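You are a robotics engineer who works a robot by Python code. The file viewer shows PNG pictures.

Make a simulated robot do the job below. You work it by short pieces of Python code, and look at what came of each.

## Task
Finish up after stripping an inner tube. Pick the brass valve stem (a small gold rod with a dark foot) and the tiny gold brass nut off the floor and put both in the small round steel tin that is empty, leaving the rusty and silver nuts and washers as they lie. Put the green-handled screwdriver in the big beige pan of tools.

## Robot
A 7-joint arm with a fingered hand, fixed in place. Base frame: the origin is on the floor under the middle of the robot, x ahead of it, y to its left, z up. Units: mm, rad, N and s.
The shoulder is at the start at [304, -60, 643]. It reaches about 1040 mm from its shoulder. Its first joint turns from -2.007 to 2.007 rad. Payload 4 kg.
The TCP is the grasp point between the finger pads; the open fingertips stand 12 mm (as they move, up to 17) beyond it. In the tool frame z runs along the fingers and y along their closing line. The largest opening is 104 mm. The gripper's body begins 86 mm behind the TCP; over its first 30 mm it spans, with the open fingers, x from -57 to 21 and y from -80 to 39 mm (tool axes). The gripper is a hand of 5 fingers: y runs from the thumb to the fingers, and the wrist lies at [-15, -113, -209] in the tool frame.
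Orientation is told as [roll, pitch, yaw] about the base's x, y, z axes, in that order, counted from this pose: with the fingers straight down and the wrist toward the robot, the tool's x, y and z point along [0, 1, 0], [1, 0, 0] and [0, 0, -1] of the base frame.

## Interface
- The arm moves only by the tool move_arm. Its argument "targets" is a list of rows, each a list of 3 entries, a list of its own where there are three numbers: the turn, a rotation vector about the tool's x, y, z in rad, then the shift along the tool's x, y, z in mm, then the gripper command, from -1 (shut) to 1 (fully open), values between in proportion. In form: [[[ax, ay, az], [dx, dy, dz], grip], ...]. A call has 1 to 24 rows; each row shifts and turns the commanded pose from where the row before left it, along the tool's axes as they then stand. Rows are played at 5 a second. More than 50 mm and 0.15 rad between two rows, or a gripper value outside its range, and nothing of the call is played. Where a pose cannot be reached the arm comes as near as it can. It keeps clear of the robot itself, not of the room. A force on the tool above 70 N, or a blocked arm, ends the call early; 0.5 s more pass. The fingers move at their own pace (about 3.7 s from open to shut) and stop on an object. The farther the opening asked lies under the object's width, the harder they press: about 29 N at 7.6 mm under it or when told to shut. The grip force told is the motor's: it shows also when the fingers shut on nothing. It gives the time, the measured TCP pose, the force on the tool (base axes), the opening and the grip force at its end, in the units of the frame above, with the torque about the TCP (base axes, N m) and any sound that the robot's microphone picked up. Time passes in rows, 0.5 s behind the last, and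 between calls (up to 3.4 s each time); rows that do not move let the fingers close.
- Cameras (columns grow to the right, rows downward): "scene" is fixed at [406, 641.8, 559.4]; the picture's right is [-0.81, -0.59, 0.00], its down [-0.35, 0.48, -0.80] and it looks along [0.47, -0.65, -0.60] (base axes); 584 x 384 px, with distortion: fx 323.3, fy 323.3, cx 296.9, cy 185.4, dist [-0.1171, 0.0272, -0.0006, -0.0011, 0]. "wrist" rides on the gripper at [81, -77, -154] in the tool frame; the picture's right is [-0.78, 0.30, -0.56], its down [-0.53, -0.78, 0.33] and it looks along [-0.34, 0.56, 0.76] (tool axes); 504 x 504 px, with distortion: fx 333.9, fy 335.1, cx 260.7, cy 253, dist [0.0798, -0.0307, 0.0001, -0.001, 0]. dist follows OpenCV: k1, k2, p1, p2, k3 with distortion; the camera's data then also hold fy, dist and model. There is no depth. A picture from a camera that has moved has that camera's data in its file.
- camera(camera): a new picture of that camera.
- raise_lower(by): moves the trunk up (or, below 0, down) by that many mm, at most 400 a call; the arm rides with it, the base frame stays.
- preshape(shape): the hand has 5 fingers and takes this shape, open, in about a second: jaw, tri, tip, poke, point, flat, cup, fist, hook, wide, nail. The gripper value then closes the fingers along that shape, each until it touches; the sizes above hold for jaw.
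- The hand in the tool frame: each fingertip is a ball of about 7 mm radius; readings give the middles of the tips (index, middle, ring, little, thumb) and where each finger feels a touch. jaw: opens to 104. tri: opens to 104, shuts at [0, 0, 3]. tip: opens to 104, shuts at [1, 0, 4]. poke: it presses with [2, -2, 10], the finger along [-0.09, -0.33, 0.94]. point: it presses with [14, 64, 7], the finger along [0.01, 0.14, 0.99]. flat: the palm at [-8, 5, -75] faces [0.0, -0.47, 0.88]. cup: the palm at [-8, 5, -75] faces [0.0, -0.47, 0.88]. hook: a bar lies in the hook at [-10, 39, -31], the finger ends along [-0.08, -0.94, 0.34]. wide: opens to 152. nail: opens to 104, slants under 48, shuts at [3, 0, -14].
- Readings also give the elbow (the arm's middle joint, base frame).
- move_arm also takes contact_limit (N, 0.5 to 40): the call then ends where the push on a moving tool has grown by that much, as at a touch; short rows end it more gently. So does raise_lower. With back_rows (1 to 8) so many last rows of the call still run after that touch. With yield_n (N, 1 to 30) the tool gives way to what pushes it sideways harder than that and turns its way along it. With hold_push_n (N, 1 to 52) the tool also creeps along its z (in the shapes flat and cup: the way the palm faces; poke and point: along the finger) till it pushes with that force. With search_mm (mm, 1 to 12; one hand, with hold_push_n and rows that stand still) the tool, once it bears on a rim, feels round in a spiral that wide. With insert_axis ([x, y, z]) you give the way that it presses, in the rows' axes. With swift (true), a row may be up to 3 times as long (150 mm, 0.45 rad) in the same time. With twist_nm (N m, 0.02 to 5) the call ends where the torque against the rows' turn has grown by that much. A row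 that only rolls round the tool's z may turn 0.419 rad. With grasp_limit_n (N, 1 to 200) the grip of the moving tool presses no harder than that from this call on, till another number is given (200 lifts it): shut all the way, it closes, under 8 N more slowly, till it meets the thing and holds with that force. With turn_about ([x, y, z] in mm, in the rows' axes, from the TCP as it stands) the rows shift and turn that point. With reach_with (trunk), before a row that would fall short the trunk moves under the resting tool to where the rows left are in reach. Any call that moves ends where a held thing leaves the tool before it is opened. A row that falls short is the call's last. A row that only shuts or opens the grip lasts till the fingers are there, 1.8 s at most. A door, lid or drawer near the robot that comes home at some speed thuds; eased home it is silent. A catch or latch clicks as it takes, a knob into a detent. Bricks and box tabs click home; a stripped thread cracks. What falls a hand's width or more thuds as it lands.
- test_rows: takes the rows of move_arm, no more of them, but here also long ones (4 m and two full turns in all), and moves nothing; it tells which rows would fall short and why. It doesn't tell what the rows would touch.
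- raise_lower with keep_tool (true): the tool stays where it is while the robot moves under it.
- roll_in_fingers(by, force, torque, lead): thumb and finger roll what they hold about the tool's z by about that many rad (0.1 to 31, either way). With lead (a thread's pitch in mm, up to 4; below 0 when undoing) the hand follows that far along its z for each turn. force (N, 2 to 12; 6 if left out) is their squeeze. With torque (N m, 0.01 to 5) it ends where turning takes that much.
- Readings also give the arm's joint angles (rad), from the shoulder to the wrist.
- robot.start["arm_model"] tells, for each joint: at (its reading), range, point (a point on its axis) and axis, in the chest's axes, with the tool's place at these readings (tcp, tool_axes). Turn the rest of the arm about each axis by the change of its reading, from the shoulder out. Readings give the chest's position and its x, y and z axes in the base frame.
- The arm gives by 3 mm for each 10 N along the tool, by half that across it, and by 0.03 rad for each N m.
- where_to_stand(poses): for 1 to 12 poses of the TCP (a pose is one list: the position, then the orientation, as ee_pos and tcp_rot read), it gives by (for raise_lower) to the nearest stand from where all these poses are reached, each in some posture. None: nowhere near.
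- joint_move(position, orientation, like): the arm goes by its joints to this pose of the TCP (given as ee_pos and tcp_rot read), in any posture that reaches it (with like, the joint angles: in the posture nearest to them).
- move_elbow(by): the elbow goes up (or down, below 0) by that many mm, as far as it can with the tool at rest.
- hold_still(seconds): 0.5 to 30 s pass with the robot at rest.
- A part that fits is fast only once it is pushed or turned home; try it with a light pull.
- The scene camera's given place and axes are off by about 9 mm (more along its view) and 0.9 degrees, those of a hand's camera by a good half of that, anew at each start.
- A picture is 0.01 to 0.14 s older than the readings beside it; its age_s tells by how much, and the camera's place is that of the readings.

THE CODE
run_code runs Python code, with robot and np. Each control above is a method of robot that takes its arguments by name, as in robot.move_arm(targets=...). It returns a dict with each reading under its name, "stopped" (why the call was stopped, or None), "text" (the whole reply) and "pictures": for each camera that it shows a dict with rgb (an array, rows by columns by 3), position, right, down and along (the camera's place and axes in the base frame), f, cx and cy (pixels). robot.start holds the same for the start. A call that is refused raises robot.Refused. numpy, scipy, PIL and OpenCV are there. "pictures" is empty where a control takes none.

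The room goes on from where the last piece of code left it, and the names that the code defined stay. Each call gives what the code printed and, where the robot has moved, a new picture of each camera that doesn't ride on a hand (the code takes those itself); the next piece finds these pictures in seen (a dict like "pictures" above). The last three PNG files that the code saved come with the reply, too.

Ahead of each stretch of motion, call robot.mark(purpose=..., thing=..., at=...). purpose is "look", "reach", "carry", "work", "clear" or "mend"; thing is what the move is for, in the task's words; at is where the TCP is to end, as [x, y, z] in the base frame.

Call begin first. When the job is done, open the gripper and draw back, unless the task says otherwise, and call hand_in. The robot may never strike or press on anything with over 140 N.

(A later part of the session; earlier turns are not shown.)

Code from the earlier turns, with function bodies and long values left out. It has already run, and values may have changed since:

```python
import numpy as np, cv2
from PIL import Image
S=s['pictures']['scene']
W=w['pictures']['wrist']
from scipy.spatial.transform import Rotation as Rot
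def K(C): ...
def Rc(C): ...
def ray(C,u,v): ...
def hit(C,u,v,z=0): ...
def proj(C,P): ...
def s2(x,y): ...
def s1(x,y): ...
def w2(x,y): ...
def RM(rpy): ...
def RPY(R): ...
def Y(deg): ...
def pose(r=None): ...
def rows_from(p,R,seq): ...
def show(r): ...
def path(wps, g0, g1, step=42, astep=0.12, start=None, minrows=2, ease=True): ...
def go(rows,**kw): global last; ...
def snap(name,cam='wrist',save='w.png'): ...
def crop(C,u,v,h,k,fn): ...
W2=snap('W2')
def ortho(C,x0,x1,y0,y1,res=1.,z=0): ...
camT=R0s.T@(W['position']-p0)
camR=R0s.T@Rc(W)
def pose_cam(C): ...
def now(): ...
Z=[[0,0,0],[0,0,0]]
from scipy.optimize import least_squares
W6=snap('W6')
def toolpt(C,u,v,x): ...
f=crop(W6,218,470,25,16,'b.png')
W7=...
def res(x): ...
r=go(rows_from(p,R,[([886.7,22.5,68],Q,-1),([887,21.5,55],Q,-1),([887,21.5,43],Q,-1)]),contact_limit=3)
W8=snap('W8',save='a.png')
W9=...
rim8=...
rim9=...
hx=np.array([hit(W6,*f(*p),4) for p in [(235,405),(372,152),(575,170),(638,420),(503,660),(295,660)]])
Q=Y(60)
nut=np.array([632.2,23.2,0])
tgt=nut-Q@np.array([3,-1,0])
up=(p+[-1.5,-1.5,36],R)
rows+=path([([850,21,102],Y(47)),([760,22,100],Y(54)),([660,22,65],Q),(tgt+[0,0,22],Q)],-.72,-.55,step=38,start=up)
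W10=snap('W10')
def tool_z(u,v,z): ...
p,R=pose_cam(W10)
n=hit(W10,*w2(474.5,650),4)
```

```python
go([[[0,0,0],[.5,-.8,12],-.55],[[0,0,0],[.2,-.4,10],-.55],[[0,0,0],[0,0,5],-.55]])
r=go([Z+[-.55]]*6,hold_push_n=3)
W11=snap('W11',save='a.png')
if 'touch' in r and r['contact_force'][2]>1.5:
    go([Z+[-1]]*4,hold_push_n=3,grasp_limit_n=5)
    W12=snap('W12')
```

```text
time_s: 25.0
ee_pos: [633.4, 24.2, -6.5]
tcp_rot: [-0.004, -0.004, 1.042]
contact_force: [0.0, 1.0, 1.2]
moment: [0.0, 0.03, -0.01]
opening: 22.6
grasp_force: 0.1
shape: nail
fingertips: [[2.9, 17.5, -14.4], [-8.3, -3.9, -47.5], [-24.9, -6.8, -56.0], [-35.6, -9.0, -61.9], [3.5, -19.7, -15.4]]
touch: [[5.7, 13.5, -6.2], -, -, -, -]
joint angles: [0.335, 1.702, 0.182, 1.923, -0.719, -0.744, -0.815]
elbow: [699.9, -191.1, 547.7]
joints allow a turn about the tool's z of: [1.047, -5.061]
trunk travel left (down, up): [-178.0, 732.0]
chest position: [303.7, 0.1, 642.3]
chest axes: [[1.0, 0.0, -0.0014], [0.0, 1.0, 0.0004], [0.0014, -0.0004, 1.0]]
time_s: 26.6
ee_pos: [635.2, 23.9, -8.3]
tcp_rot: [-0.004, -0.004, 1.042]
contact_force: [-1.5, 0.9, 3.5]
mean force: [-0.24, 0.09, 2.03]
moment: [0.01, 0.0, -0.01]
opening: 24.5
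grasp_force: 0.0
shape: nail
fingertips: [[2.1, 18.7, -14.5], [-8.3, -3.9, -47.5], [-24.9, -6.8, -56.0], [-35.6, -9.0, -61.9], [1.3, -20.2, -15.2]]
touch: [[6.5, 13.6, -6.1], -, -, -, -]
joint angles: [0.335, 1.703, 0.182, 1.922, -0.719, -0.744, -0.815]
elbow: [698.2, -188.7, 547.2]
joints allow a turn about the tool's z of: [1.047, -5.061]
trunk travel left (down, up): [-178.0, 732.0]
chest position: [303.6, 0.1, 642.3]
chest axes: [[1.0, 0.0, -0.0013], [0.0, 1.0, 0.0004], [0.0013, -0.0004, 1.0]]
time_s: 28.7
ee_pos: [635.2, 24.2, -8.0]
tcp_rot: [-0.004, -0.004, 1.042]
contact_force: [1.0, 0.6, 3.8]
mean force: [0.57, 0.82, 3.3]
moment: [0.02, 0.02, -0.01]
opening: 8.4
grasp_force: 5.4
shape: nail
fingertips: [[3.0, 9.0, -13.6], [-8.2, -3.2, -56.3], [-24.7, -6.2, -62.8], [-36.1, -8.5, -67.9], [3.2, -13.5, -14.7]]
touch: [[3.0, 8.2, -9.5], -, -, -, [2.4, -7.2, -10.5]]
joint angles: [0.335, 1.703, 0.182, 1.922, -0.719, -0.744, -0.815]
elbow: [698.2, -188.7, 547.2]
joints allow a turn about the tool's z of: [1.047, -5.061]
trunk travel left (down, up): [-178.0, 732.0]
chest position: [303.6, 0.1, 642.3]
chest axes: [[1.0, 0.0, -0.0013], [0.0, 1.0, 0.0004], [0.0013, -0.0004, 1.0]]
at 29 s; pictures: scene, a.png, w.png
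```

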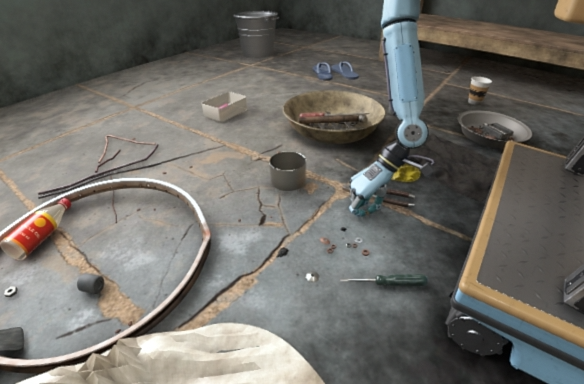

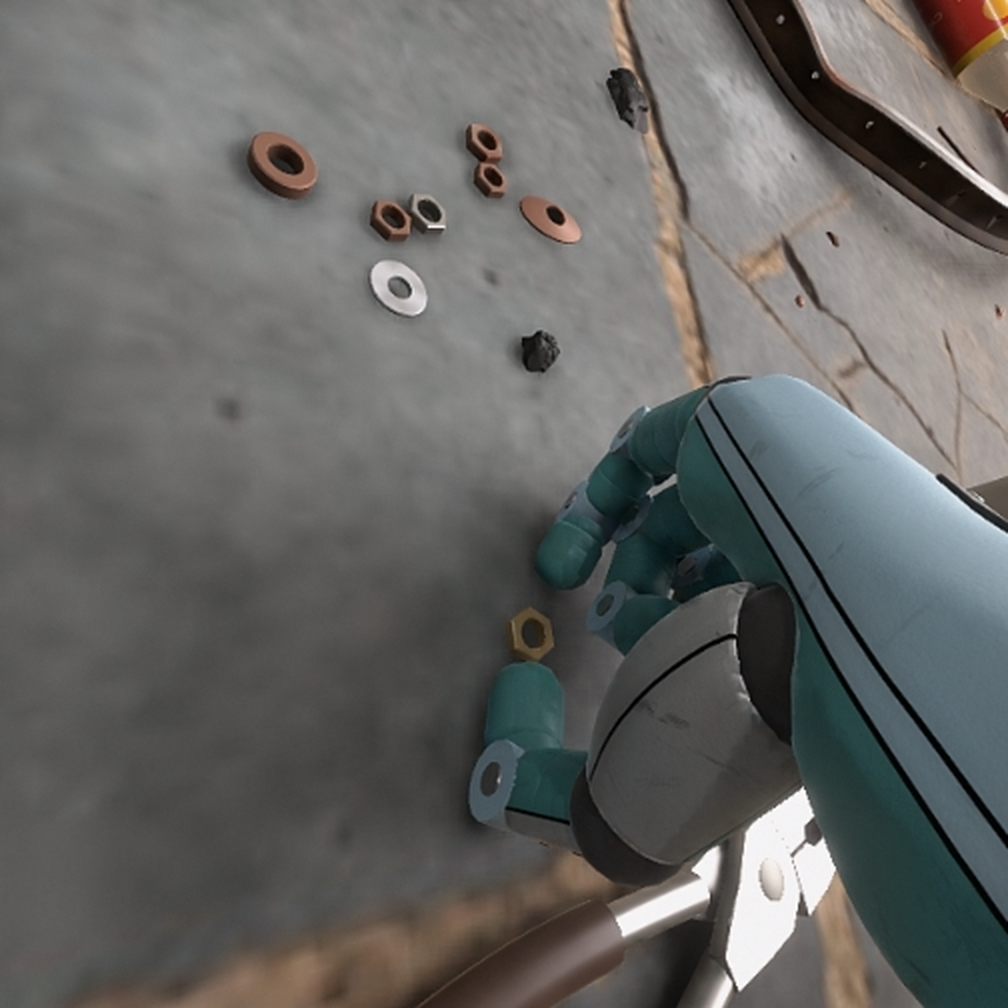

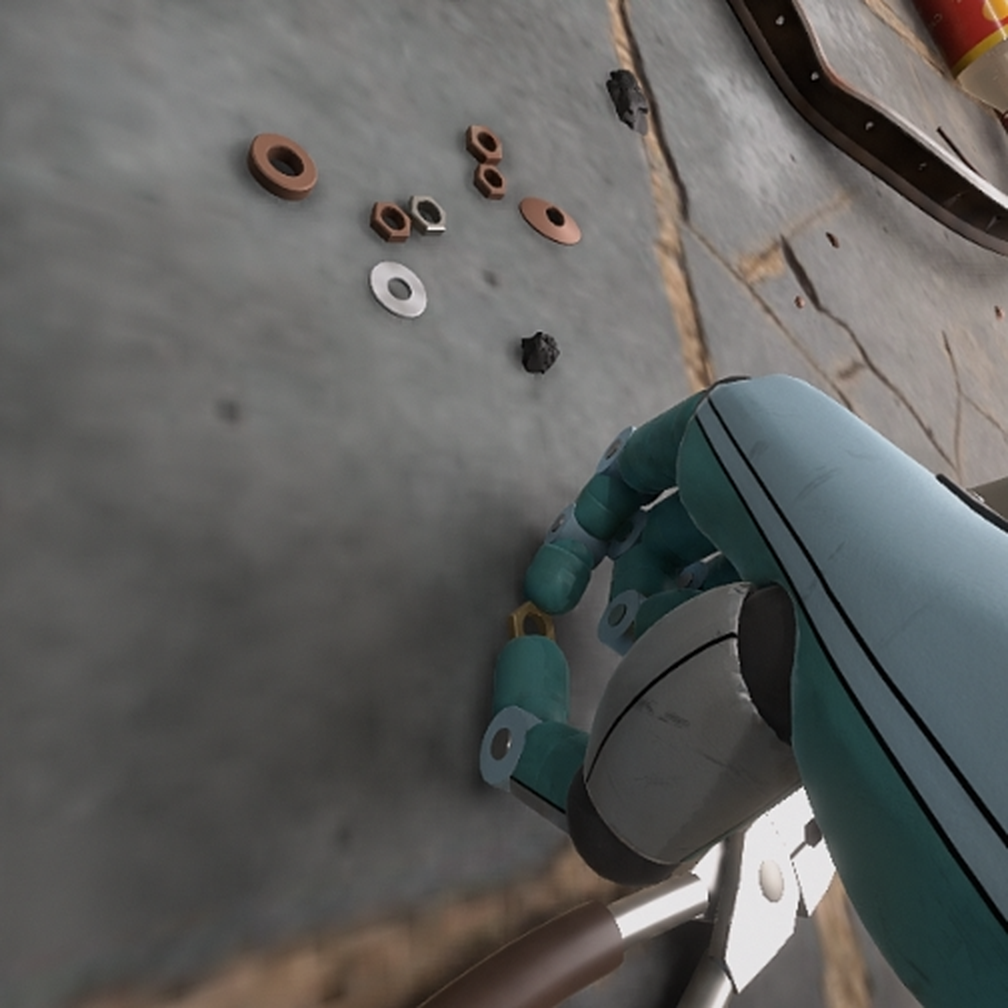

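```python
robot.mark(purpose='carry',thing='brass nut',at=[888,22,49])
go([[[0,0,0],[0,0,-8],-1]]*4)
W13=snap('W13')
S2=snap('S2','scene',None)
Image.fromarray(np.hstack([S['rgb'][140:200,260:320],S2['rgb'][140:200,260:320]])).resize((1200,600),Image.BICUBIC).save('a.png')
```

```text
time_s: 30.0
ee_pos: [635.3, 22.8, 24.0]
tcp_rot: [-0.004, -0.004, 1.042]
contact_force: [0.3, -0.1, -0.5]
moment: [0.01, 0.01, 0.01]
opening: 7.4
grasp_force: 4.6
shape: nail
fingertips: [[3.0, 9.0, -13.6], [-8.0, -2.4, -56.5], [-25.2, -5.1, -63.4], [-37.2, -6.1, -69.6], [2.4, -13.4, -15.1]]
touch: [[1.4, 4.9, -8.4], -, -, -, [0.5, -7.9, -8.1]]
joint angles: [0.333, 1.632, 0.182, 2.005, -0.698, -0.757, -0.824]
elbow: [703.4, -190.5, 576.5]
joints allow a turn about the tool's z of: [1.396, -5.061]
trunk travel left (down, up): [-178.0, 732.0]
chest position: [303.7, 0.1, 642.3]
chest axes: [[1.0, 0.0, -0.0014], [0.0, 1.0, 0.0004], [0.0014, -0.0004, 1.0]]
at 30 s; pictures: scene, w.png, a.png
```

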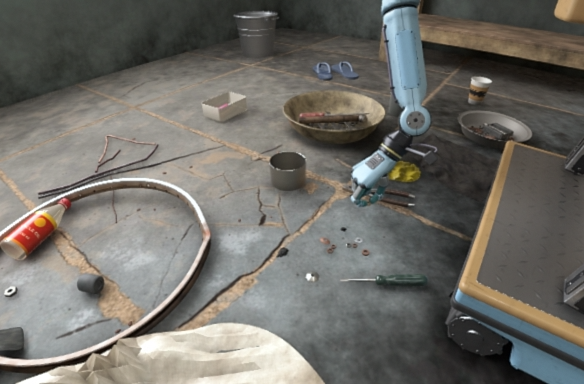

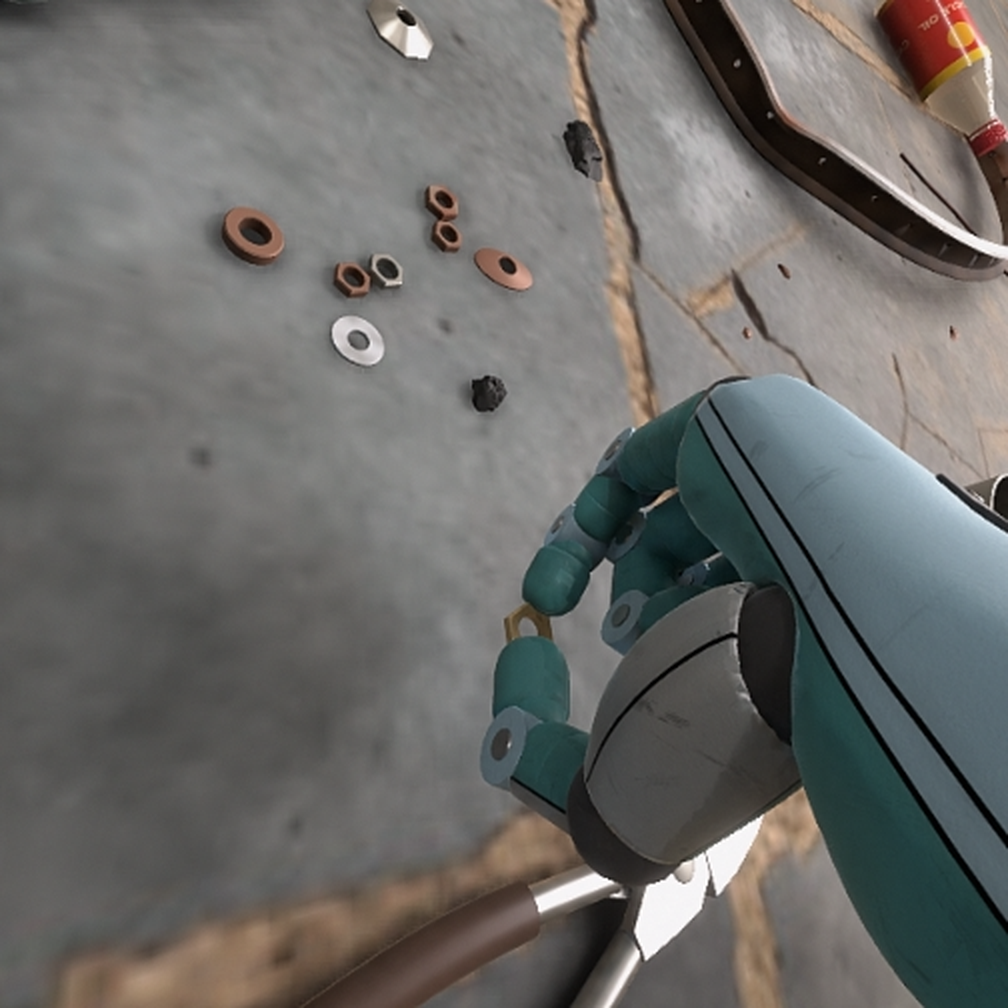

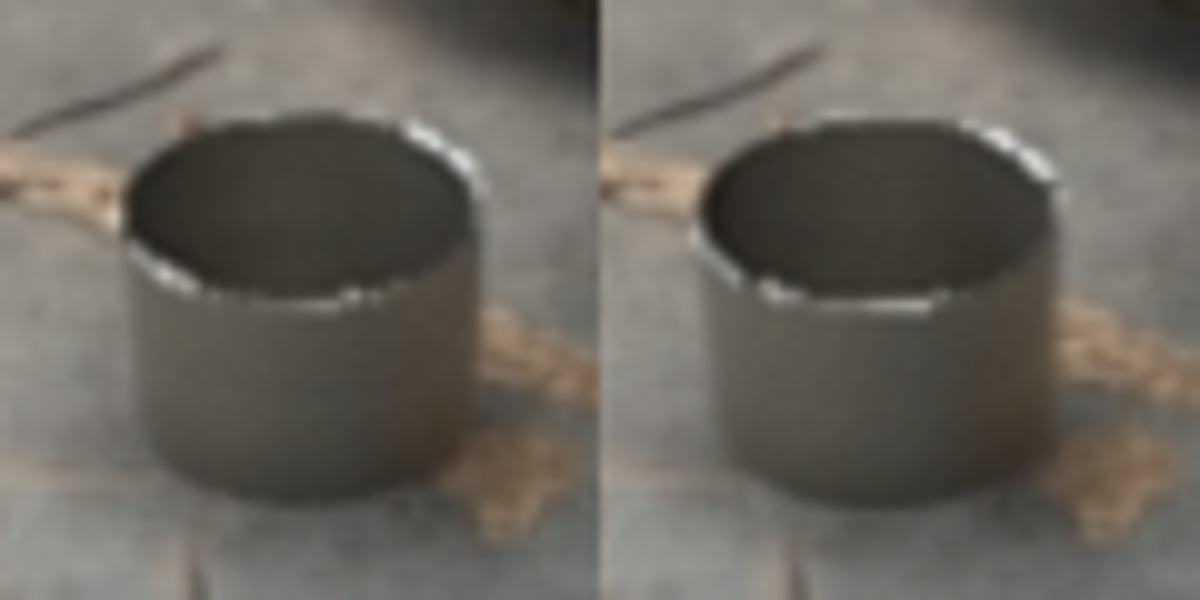

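```python
Q=Y(52)
rows=path([([675,22,80],Y(59)),([790,22,106],Y(55)),([868,21.5,100],Q),([886,21,72],Q),([886,21,49],Q)],-1,-1,step=30,start=now()); print(len(rows))
t=robot.test_rows(targets=rows); print(t['text'])
if 'every row is in reach' in t['text']:
    go(rows); W14=snap('W14')
```

```text
12
every row is in reach
fingertips at the last pose, as now bent (base frame): [[889.0, 32.0, 62.0], [890.0, 15.0, 105.0], [902.0, 3.0, 112.0], [911.0, -5.0, 117.0], [876.0, 13.0, 63.0]]
time_s: 33.0
ee_pos: [886.0, 21.5, 48.3]
tcp_rot: [-0.002, -0.002, 0.906]
contact_force: [0.3, -0.5, 0.0]
moment: [0.01, -0.01, 0.0]
opening: 6.2
grasp_force: 4.6
shape: nail
fingertips: [[4.2, 9.3, -14.3], [-8.0, -2.4, -56.5], [-25.2, -5.1, -63.4], [-37.2, -6.1, -69.6], [2.0, -13.7, -13.6]]
touch: [[0.0, 4.2, -7.7], -, -, -, [0.5, -8.8, -7.6]]
joint angles: [0.452, 1.644, 0.548, 1.457, -0.883, -0.12, -0.55]
elbow: [690.2, -222.0, 578.4]
joints allow a turn about the tool's z of: [6.283, -0.175]
trunk travel left (down, up): [-178.0, 732.0]
chest position: [303.6, 0.1, 643.0]
chest axes: [[1.0, 0.0, -0.0015], [0.0, 1.0, 0.0005], [0.0015, -0.0005, 1.0]]
at 33 s; pictures: scene, w.png
```

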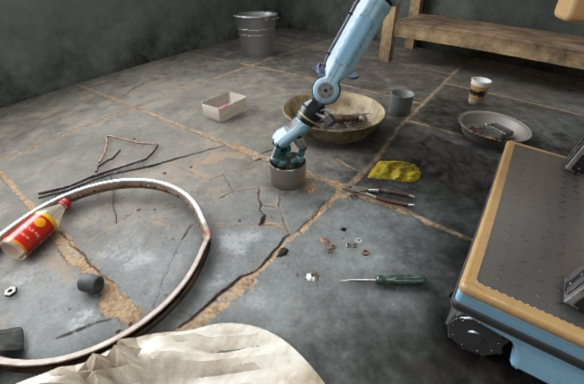

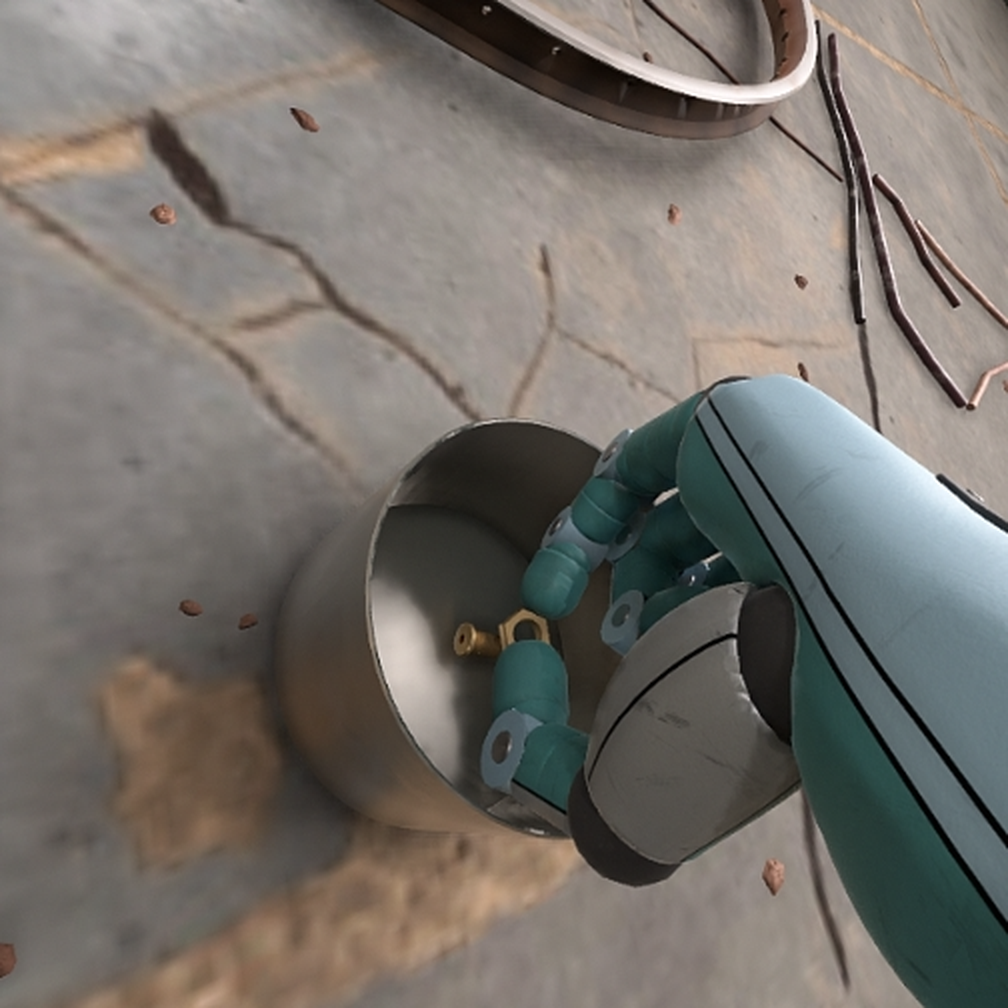

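```python
robot.mark(purpose='clear',thing='brass nut',at=[886,21,105])
go([Z+[-.67],[[0,0,0],[0,0,-10],-.67],[[0,0,0],[0,0,-22],-.67],[[0,0,0],[0,0,-25],-.67]])
W15=snap('W15'); crop(W15,220,360,90,5,'a.png')
```

```text
time_s: 35.3
ee_pos: [884.8, 21.4, 104.5]
tcp_rot: [-0.003, -0.002, 0.906]
contact_force: [-0.3, -0.3, -0.4]
moment: [0.02, -0.02, 0.04]
opening: 17.6
grasp_force: 0.1
shape: nail
fingertips: [[2.6, 16.1, -12.9], [-8.9, -4.5, -48.0], [-24.1, -6.8, -56.4], [-36.2, -7.8, -62.5], [1.8, -17.5, -15.6]]
joint angles: [0.436, 1.499, 0.517, 1.595, -0.82, -0.157, -0.524]
elbow: [697.0, -221.6, 640.4]
joints allow a turn about the tool's z of: [6.283, -2.793]
trunk travel left (down, up): [-178.0, 732.0]
chest position: [303.6, 0.1, 643.2]
chest axes: [[1.0, 0.0, -0.0015], [0.0, 1.0, 0.0004], [0.0015, -0.0004, 1.0]]
at 35 s; pictures: scene, w.png, a.png
```

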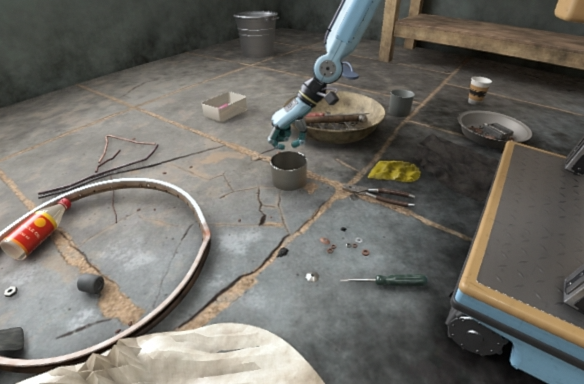

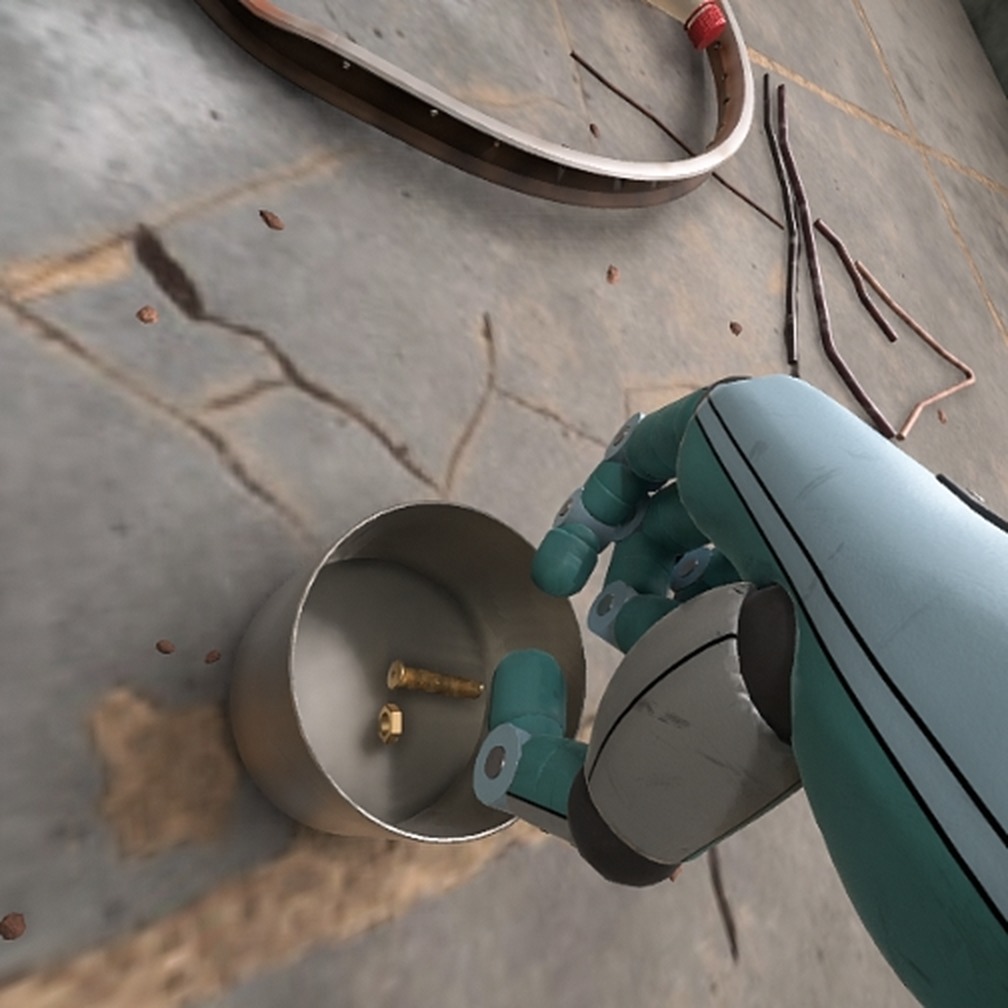

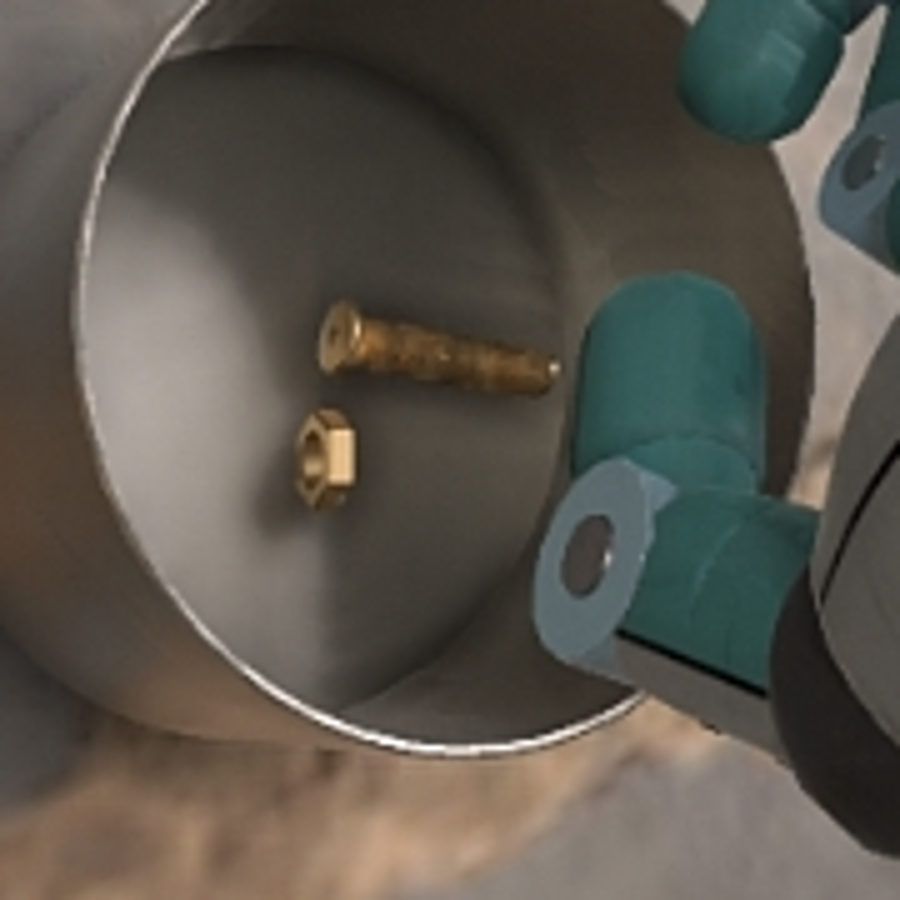

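```python
for z in (130,150,170): print(z,hit(S,*s1(1380,862),z),hit(S,*s1(1522,425),z))
print('handle dia',np.linalg.norm(np.cross(ray(S,*s2(1120,942)),ray(S,*s2(1120,1020))))*np.linalg.norm(hit(S,*s2(1120,980),12)-S['position']))
print('sd tip wrist',hit(W6,*w2(9,74),2))
# scene camera refinement against wrist floor points
prs=[(s2(603,132),hit(W,*w2(160,388))),(s1(845,437),hit(W,*w2(270,195))),(s2(819,510),np.array([631.5,22.5,3])),(s2(762,700),hit(W2,*w2(202,595),1)+[1,1,0]),(s2(811,785),hit(W2,*w2(38,513),4)+[1,1,0]),(s2(437,945),hit(W2,*w2(194,127),7)+[1,1,0]),(s2(147,541),hit(W7,*w2(96,301),2)+[1,1,0]),(s1(1222,362),hit(W,*w2(620,775)))]
def adj(x):
    C=dict(S); M=Rot.from_rotvec(x[3:]).as_matrix()@Rc(S); C['right'],C['down'],C['along']=M.T; C['position']=S['position']+x[:3]; return C
wt=np.array([1,1,1,1,1,1,1,.2])[:,None]
o=least_squares(lambda x:np.r_[((proj(adj(x),[q for _,q in prs])-[u for u,_ in prs])*wt/.6).ravel(),x[:3]/7,x[3:]/.012],np.zeros(6)); print(o.x,o.fun)
SA=adj(o.x)
for n,p,z in [('sd tip',s2(632,984),6),('sd neck',s2(885,978),11),('sd end',s2(1243,980),12)]: print(n,hit(SA,*p,z))
rS=[s1(*p) for p in [(850,330),(1155,340),(1003,396),(1003,272),(900,285),(1110,292),(900,377),(1110,381)]]
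rW=[w2(*p) for p in [(262,300),(420,166),(540,611),(600,265),(350,520),(300,205),(520,200),(450,592),(285,420)]]
o=least_squares(lambda x:[np.linalg.norm(hit(C,*u,x[3])[:2]-x[:2])-x[2] for C,rr in((SA,rS),(W,rW)) for u in rr],[950,-350,170,80]); print(o.x,o.fun); pan=o.x
im=np.hstack([ortho(C,760,1160,-560,-160,.5,35) for C in (W,SA)]).copy()
for k in range(800,1160,50):
    cv2.line(im,((k-760)*2,0),((k-760)*2,800),(0,255,0),1); cv2.putText(im,str(k),((k-760)*2,15),0,.5,(255,255,0))
for k in range(-550,-160,50):
    cv2.line(im,(0,(-160-k)*2),(800,(-160-k)*2),(0,255,0),1); cv2.putText(im,str(k),(0,(-160-k)*2),0,.5,(255,255,0))
Image.fromarray(im).save('a.png'); crop(W,235,200,90,6,'b.png'); crop(S,335,115,55,10,'c.png')
```

```text
130 [373.377 243.245 130.   ] [ 381.843 -355.549  130.   ]
150 [374.896 261.808 150.   ] [ 382.968 -309.096  150.   ]
170 [376.415 280.372 170.   ] [ 384.093 -262.643  170.   ]
handle dia 22.660991828197066
sd tip wrist [582.719 260.7     2.   ]
[-3.333 -5.673 -4.365 -0.001 -0.011 -0.006] [ 0.747  0.774 -0.468 -0.534 -0.741 -0.281 -0.364  0.783 -0.773  0.16   1.507 -0.042  0.063 -0.788  0.258 -0.628 -0.476 -0.81  -0.624 -0.052 -0.912
 -0.515]
sd tip [578.551 250.562   6.   ]
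sd neck [516.634 209.76   11.   ]
sd end [427.378 151.341  12.   ]
[ 963.996 -360.652  191.764   77.36 ] [-4.615 -1.723  3.176 -0.547 -4.642  3.994  1.452 -0.456 -0.771  0.621 -2.282  3.959  0.391 -0.043  2.293 -0.235 -0.572]
at 35 s; pictures: a.png, b.png, c.png
```

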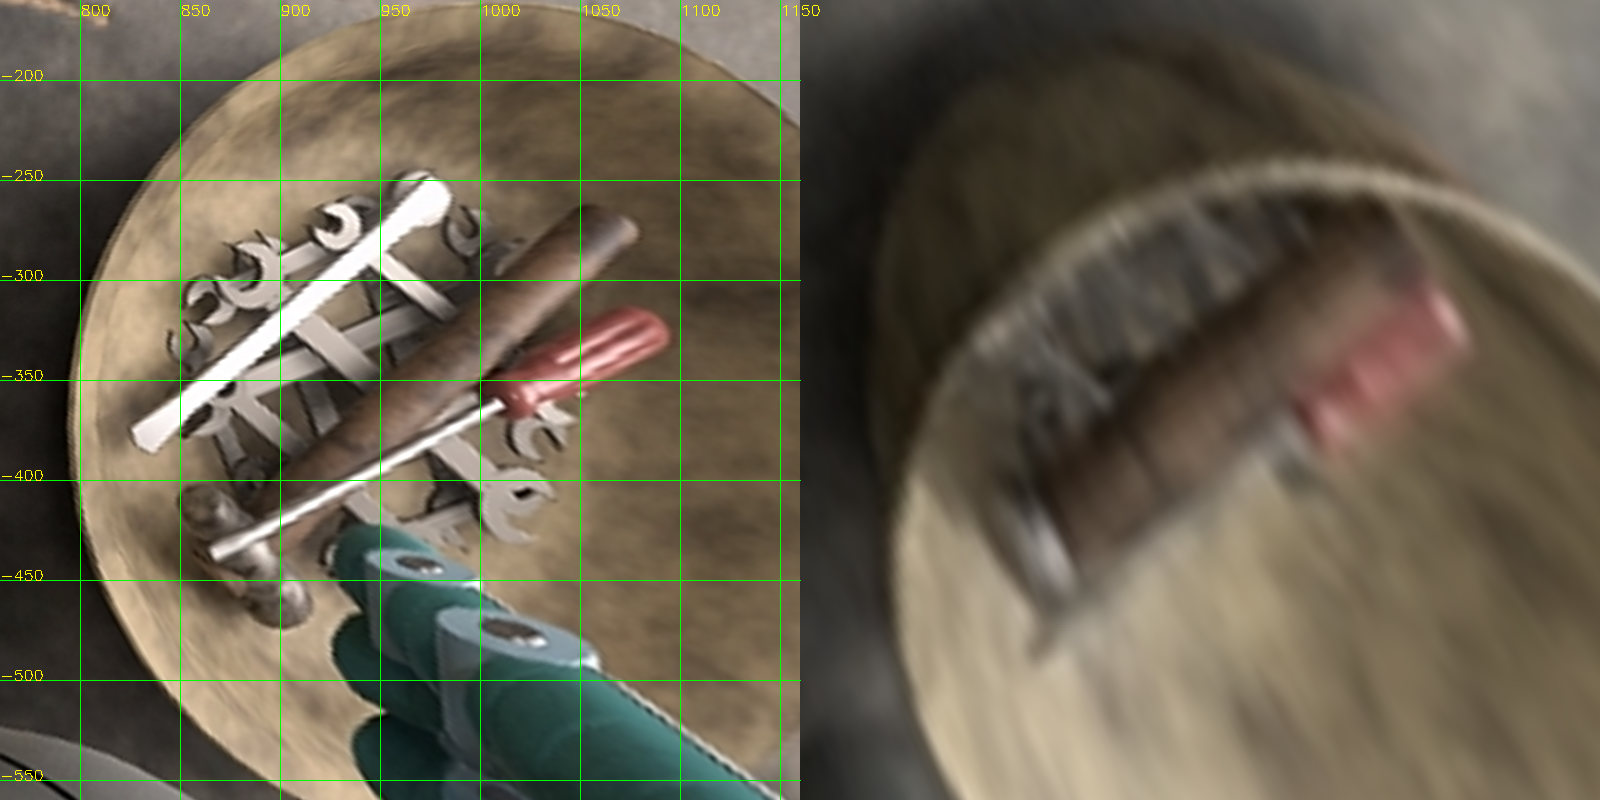

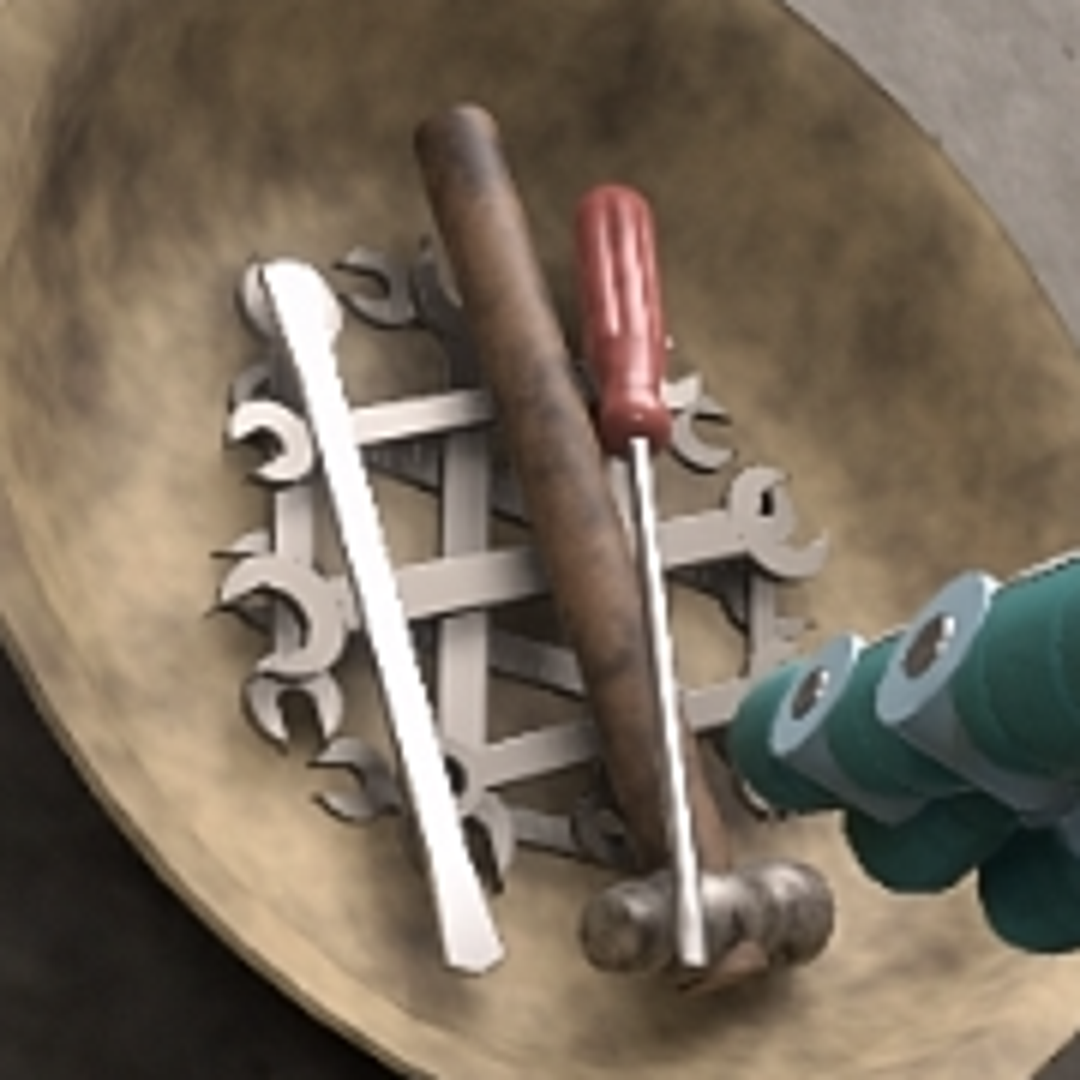

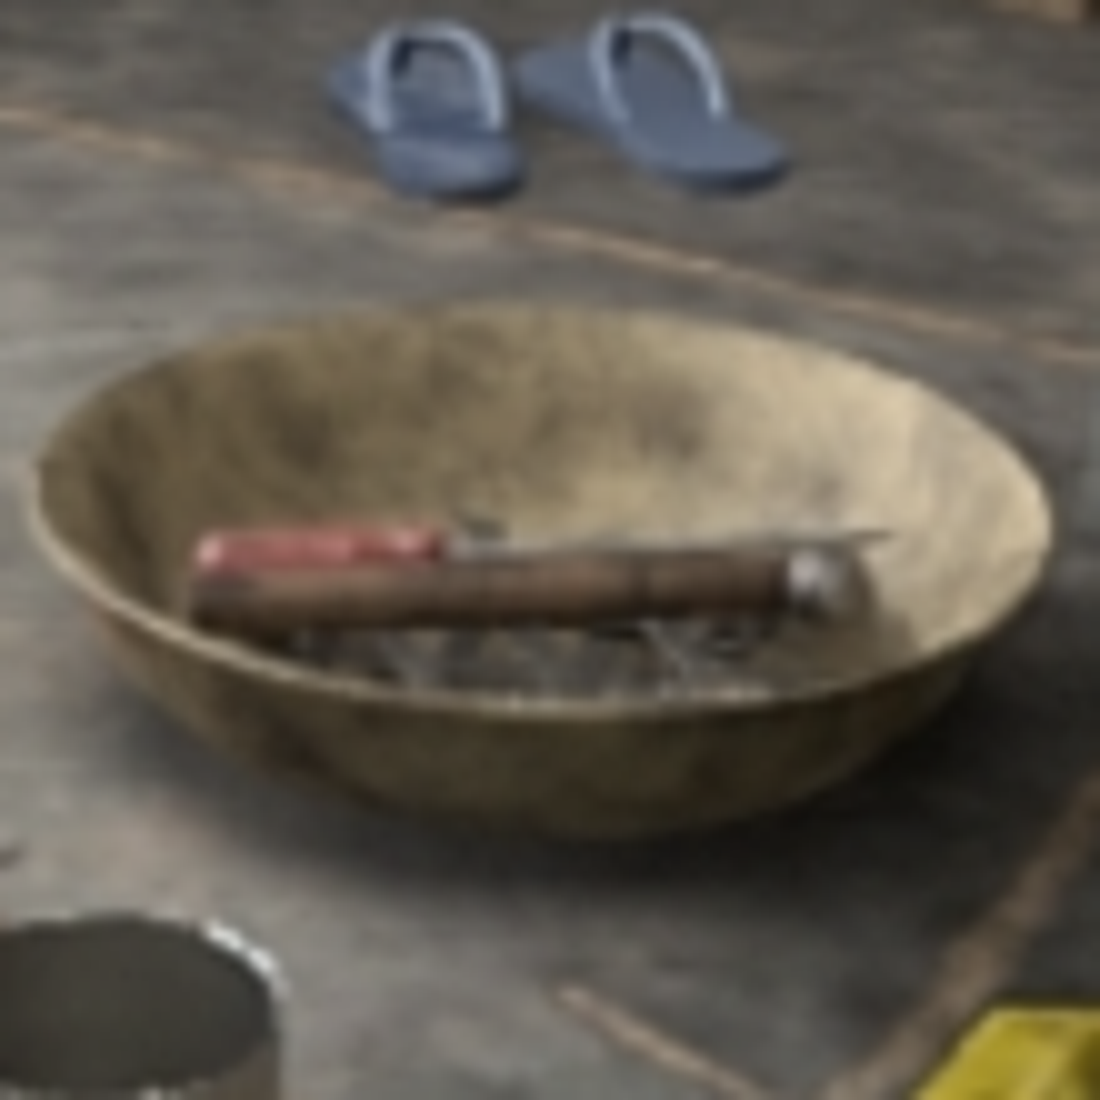

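```python
Q=Y(123.3)
st=now()
rowsA=path([([780,62,125],Y(72)),([560,150,115],Y(114)),([481,182,70],Q)],1,0,step=42,start=st); print(len(rowsA))
print(robot.test_rows(targets=rowsA+[[[0,0,0],[0,0,57],0]])['text'])
seq=[([780,62,125],Y(72),0),([560,150,115],Y(114),0),([481,182,70],Q,0),([478,184,13],Q,0),([490,178,90],Y(120),0),([600,70,160],Y(75),0),([780,-130,175],Y(10),0),([930,-285,140],Y(-45),0),([950,-310,90],Y(-49),0),([950,-310,30],Y(-49),0),([930,-300,200],Y(-49),0)]
print(robot.test_rows(targets=rows_from(*st,seq))['text'])
```

```text
12
every row is in reach
fingertips at the last pose, as now bent (base frame): [[471.0, 196.0, 27.0], [492.0, 185.0, 61.0], [507.0, 191.0, 69.0], [517.0, 197.0, 75.0], [490.0, 168.0, 28.0]]
every row is in reach
fingertips at the last pose, as now bent (base frame): [[943.0, -310.0, 211.0], [921.0, -303.0, 246.0], [908.0, -311.0, 254.0], [898.0, -318.0, 260.0], [921.0, -286.0, 213.0]]
at 35 s; pictures: scene
```

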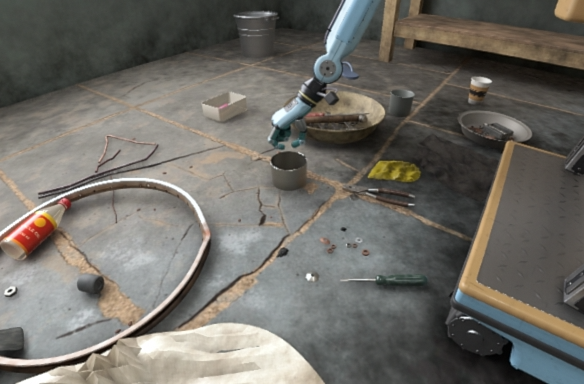

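```python
robot.mark(purpose='reach',thing='green-handled screwdriver',at=[478,184,14])
last=robot.preshape(shape='jaw'); print(last['text'])
g0=min(1,last['opening']/52-1)
rowsA=path([([780,62,125],Y(72)),([560,150,115],Y(114)),([481,182,70],Q)],g0,0,step=42,start=now())
go(rowsA); W16=snap('W16')
```

```text
time_s: 36.2
ee_pos: [884.9, 21.5, 104.5]
tcp_rot: [-0.003, -0.002, 0.907]
contact_force: [1.1, -0.9, 0.2]
moment: [0.0, -0.01, -0.01]
opening: 93.0
grasp_force: 0.0
shape: jaw
fingertips: [[5.1, 57.8, 2.9], [-10.6, 51.9, 4.3], [-27.9, 54.4, 1.4], [-45.5, 49.9, -14.7], [0.5, -58.1, 2.1]]
joint angles: [0.438, 1.499, 0.518, 1.593, -0.822, -0.154, -0.524]
elbow: [697.0, -221.6, 640.4]
trunk travel left (down, up): [-178.0, 732.0]
chest position: [303.6, 0.1, 643.2]
chest axes: [[1.0, 0.0, -0.0015], [0.0, 1.0, 0.0005], [0.0015, -0.0005, 1.0]]
time_s: 39.4
ee_pos: [484.1, 183.8, 68.9]
tcp_rot: [-0.002, -0.003, 2.15]
contact_force: [0.4, -0.4, 0.1]
moment: [-0.01, 0.01, -0.02]
opening: 52.3
grasp_force: 0.0
shape: jaw
fingertips: [[5.6, 33.7, 4.6], [-11.3, 33.3, 3.9], [-27.3, 34.4, -0.1], [-42.7, 36.5, -12.0], [0.2, -34.4, 3.5]]
joint angles: [-0.192, 1.546, 0.274, 2.093, -0.929, -0.417, -1.073]
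elbow: [720.0, 35.2, 616.3]
joints allow a turn about the tool's z of: [1.745, -4.712]
trunk travel left (down, up): [-178.0, 732.0]
chest position: [303.5, 0.5, 643.3]
chest axes: [[1.0, 0.0, -0.0014], [0.0, 1.0, -0.0001], [0.0014, 0.0001, 1.0]]
at 39 s; pictures: scene, w.png
```

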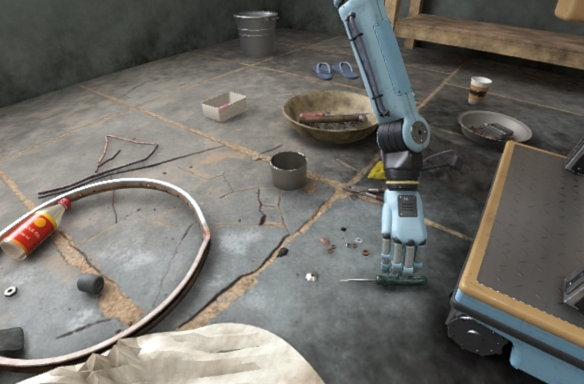

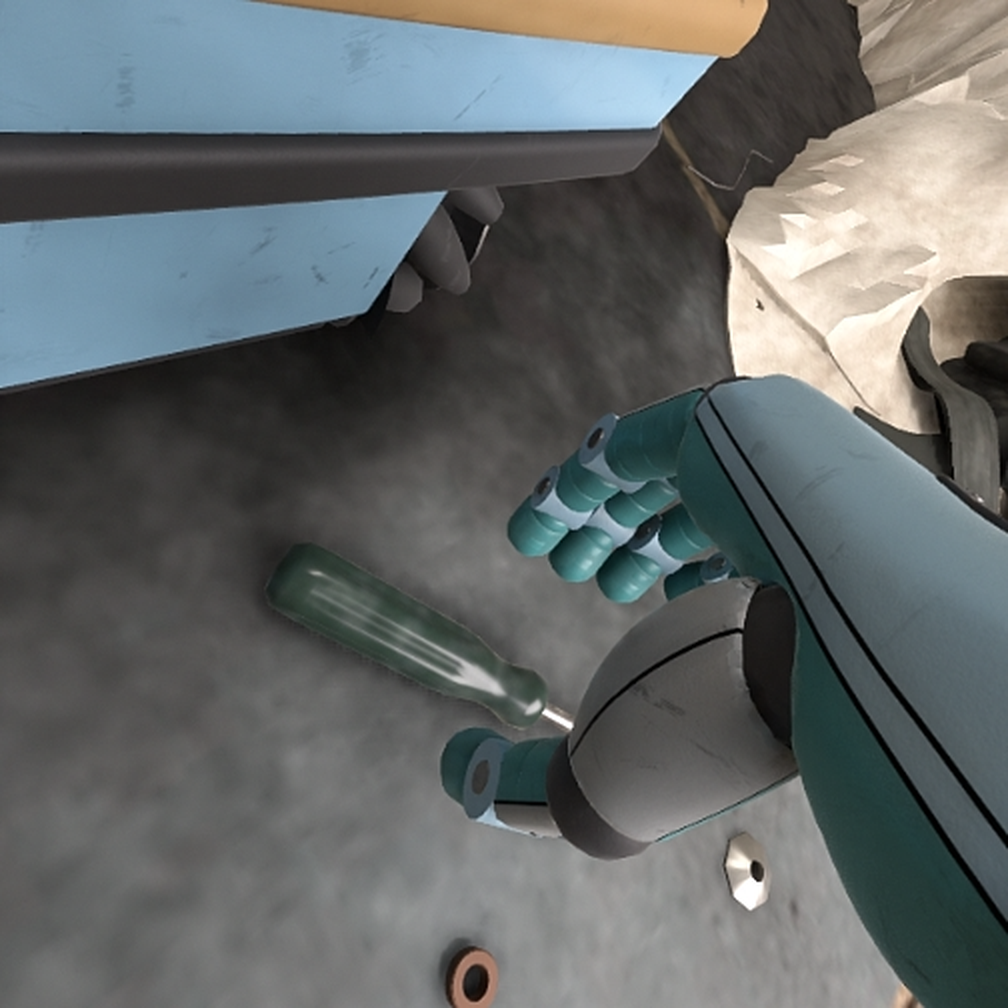

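```python
p,R=pose_cam(W16); print(p)
for n,uv in [('butt',(274,570)),('neck',(545,711)),('shaft',(572,725)),('e1',(335,556)),('e2',(303,622)),('e3',(452,618)),('e4',(420,683)),('groove',(500,688))]:
    q=hit(W16,*w2(*uv),12); print(n,q,R.T@(q-p))
print(hit(W16,*w2(473,979),4),hit(W2,*w2(38,513),4)); print(hit(W16,*w2(757,872),7),hit(W2,*w2(194,127),7))
```

```text
[483.932 183.36   69.586]
butt [432.187 153.602  12.   ] [59.592  3.332 57.593]
neck [522.263 216.608  12.   ] [-50.278   6.781  57.593]
shaft [532.998 224.272  12.   ] [-63.457   7.322  57.593]
e1 [436.412 173.347  12.   ] [45.252 17.547 57.611]
e2 [450.8   153.697  12.   ] [43.961 -6.774 57.579]
e3 [474.718 200.881  12.   ] [-1.877 19.633 57.612]
e4 [487.328 178.123  12.   ] [ 0.021 -6.316 57.578]
groove [505.242 204.372  12.   ] [-29.336   5.853  57.593]
[572.328 151.42    4.   ] [570.953 147.523   4.   ]
[633.529 274.945   7.   ] [630.73  270.303   7.   ]
at 39 s; pictures: none, as the robot has not moved
```

```python
p,R=now(); Q=Y(124.8)
g=p+R@np.array([3,7,0]); g[2]=15; print(g)
robot.mark(purpose='reach',thing='green-handled screwdriver',at=g.tolist())
seq=[([*(p+(g-p)*.6)[:2],54],Y(124.2),-.05),([*g[:2],35],Q,-.12),([*g[:2],22],Q,-.2),(g,Q,-.25)]
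r=go(rows_from(p,R,seq)); W17=snap('W17',save='a.png')
if not r['stopped'] and abs(r['contact_force'][2])<5:
    go([Z+[-1]]*2,grasp_limit_n=15); W18=snap('W18')
```

```text
[477.591 187.577  15.   ]
time_s: 40.7
ee_pos: [476.3, 187.8, 14.4]
tcp_rot: [0.001, -0.007, 2.175]
contact_force: [0.4, 1.2, 0.5]
moment: [0.02, -0.02, -0.02]
opening: 37.7
grasp_force: 0.1
shape: jaw
fingertips: [[6.2, 25.9, 4.1], [-10.7, 26.2, 3.8], [-27.2, 28.4, 0.1], [-42.1, 29.5, -12.8], [0.4, -26.1, 3.2]]
joint angles: [-0.202, 1.672, 0.272, 1.96, -0.981, -0.391, -1.066]
elbow: [710.8, 36.0, 561.7]
joints allow a turn about the tool's z of: [1.396, -0.175]
trunk travel left (down, up): [-178.0, 732.0]
chest position: [303.5, 0.5, 643.3]
chest axes: [[1.0, 0.0, -0.0013], [0.0, 1.0, -0.0001], [0.0013, 0.0001, 1.0]]
time_s: 42.4
ee_pos: [476.6, 186.5, 16.9]
tcp_rot: [0.001, -0.007, 2.175]
contact_force: [-0.2, 0.2, 3.1]
mean force: [-0.01, 0.16, 0.69]
moment: [-0.03, -0.04, 0.01]
opening: 19.4
grasp_force: 15.0
shape: jaw
fingertips: [[5.4, 17.3, 4.3], [-10.8, 16.3, 3.5], [-28.3, 12.3, 0.0], [-42.7, 13.1, -11.7], [0.6, -16.7, 3.6]]
touch: [[6.4, 13.4, 6.9], [-11.7, 11.3, 5.9], [-27.1, 8.2, 2.4], -, [-0.4, -13.9, 5.0]]
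joint angles: [-0.202, 1.67, 0.272, 1.962, -0.979, -0.393, -1.068]
elbow: [712.6, 35.3, 564.6]
joints allow a turn about the tool's z of: [1.396, -0.175]
trunk travel left (down, up): [-178.0, 732.0]
chest position: [303.5, 0.5, 643.3]
chest axes: [[1.0, 0.0, -0.0013], [0.0, 1.0, -0.0001], [0.0013, 0.0001, 1.0]]
at 42 s; pictures: scene, a.png, w.png
```

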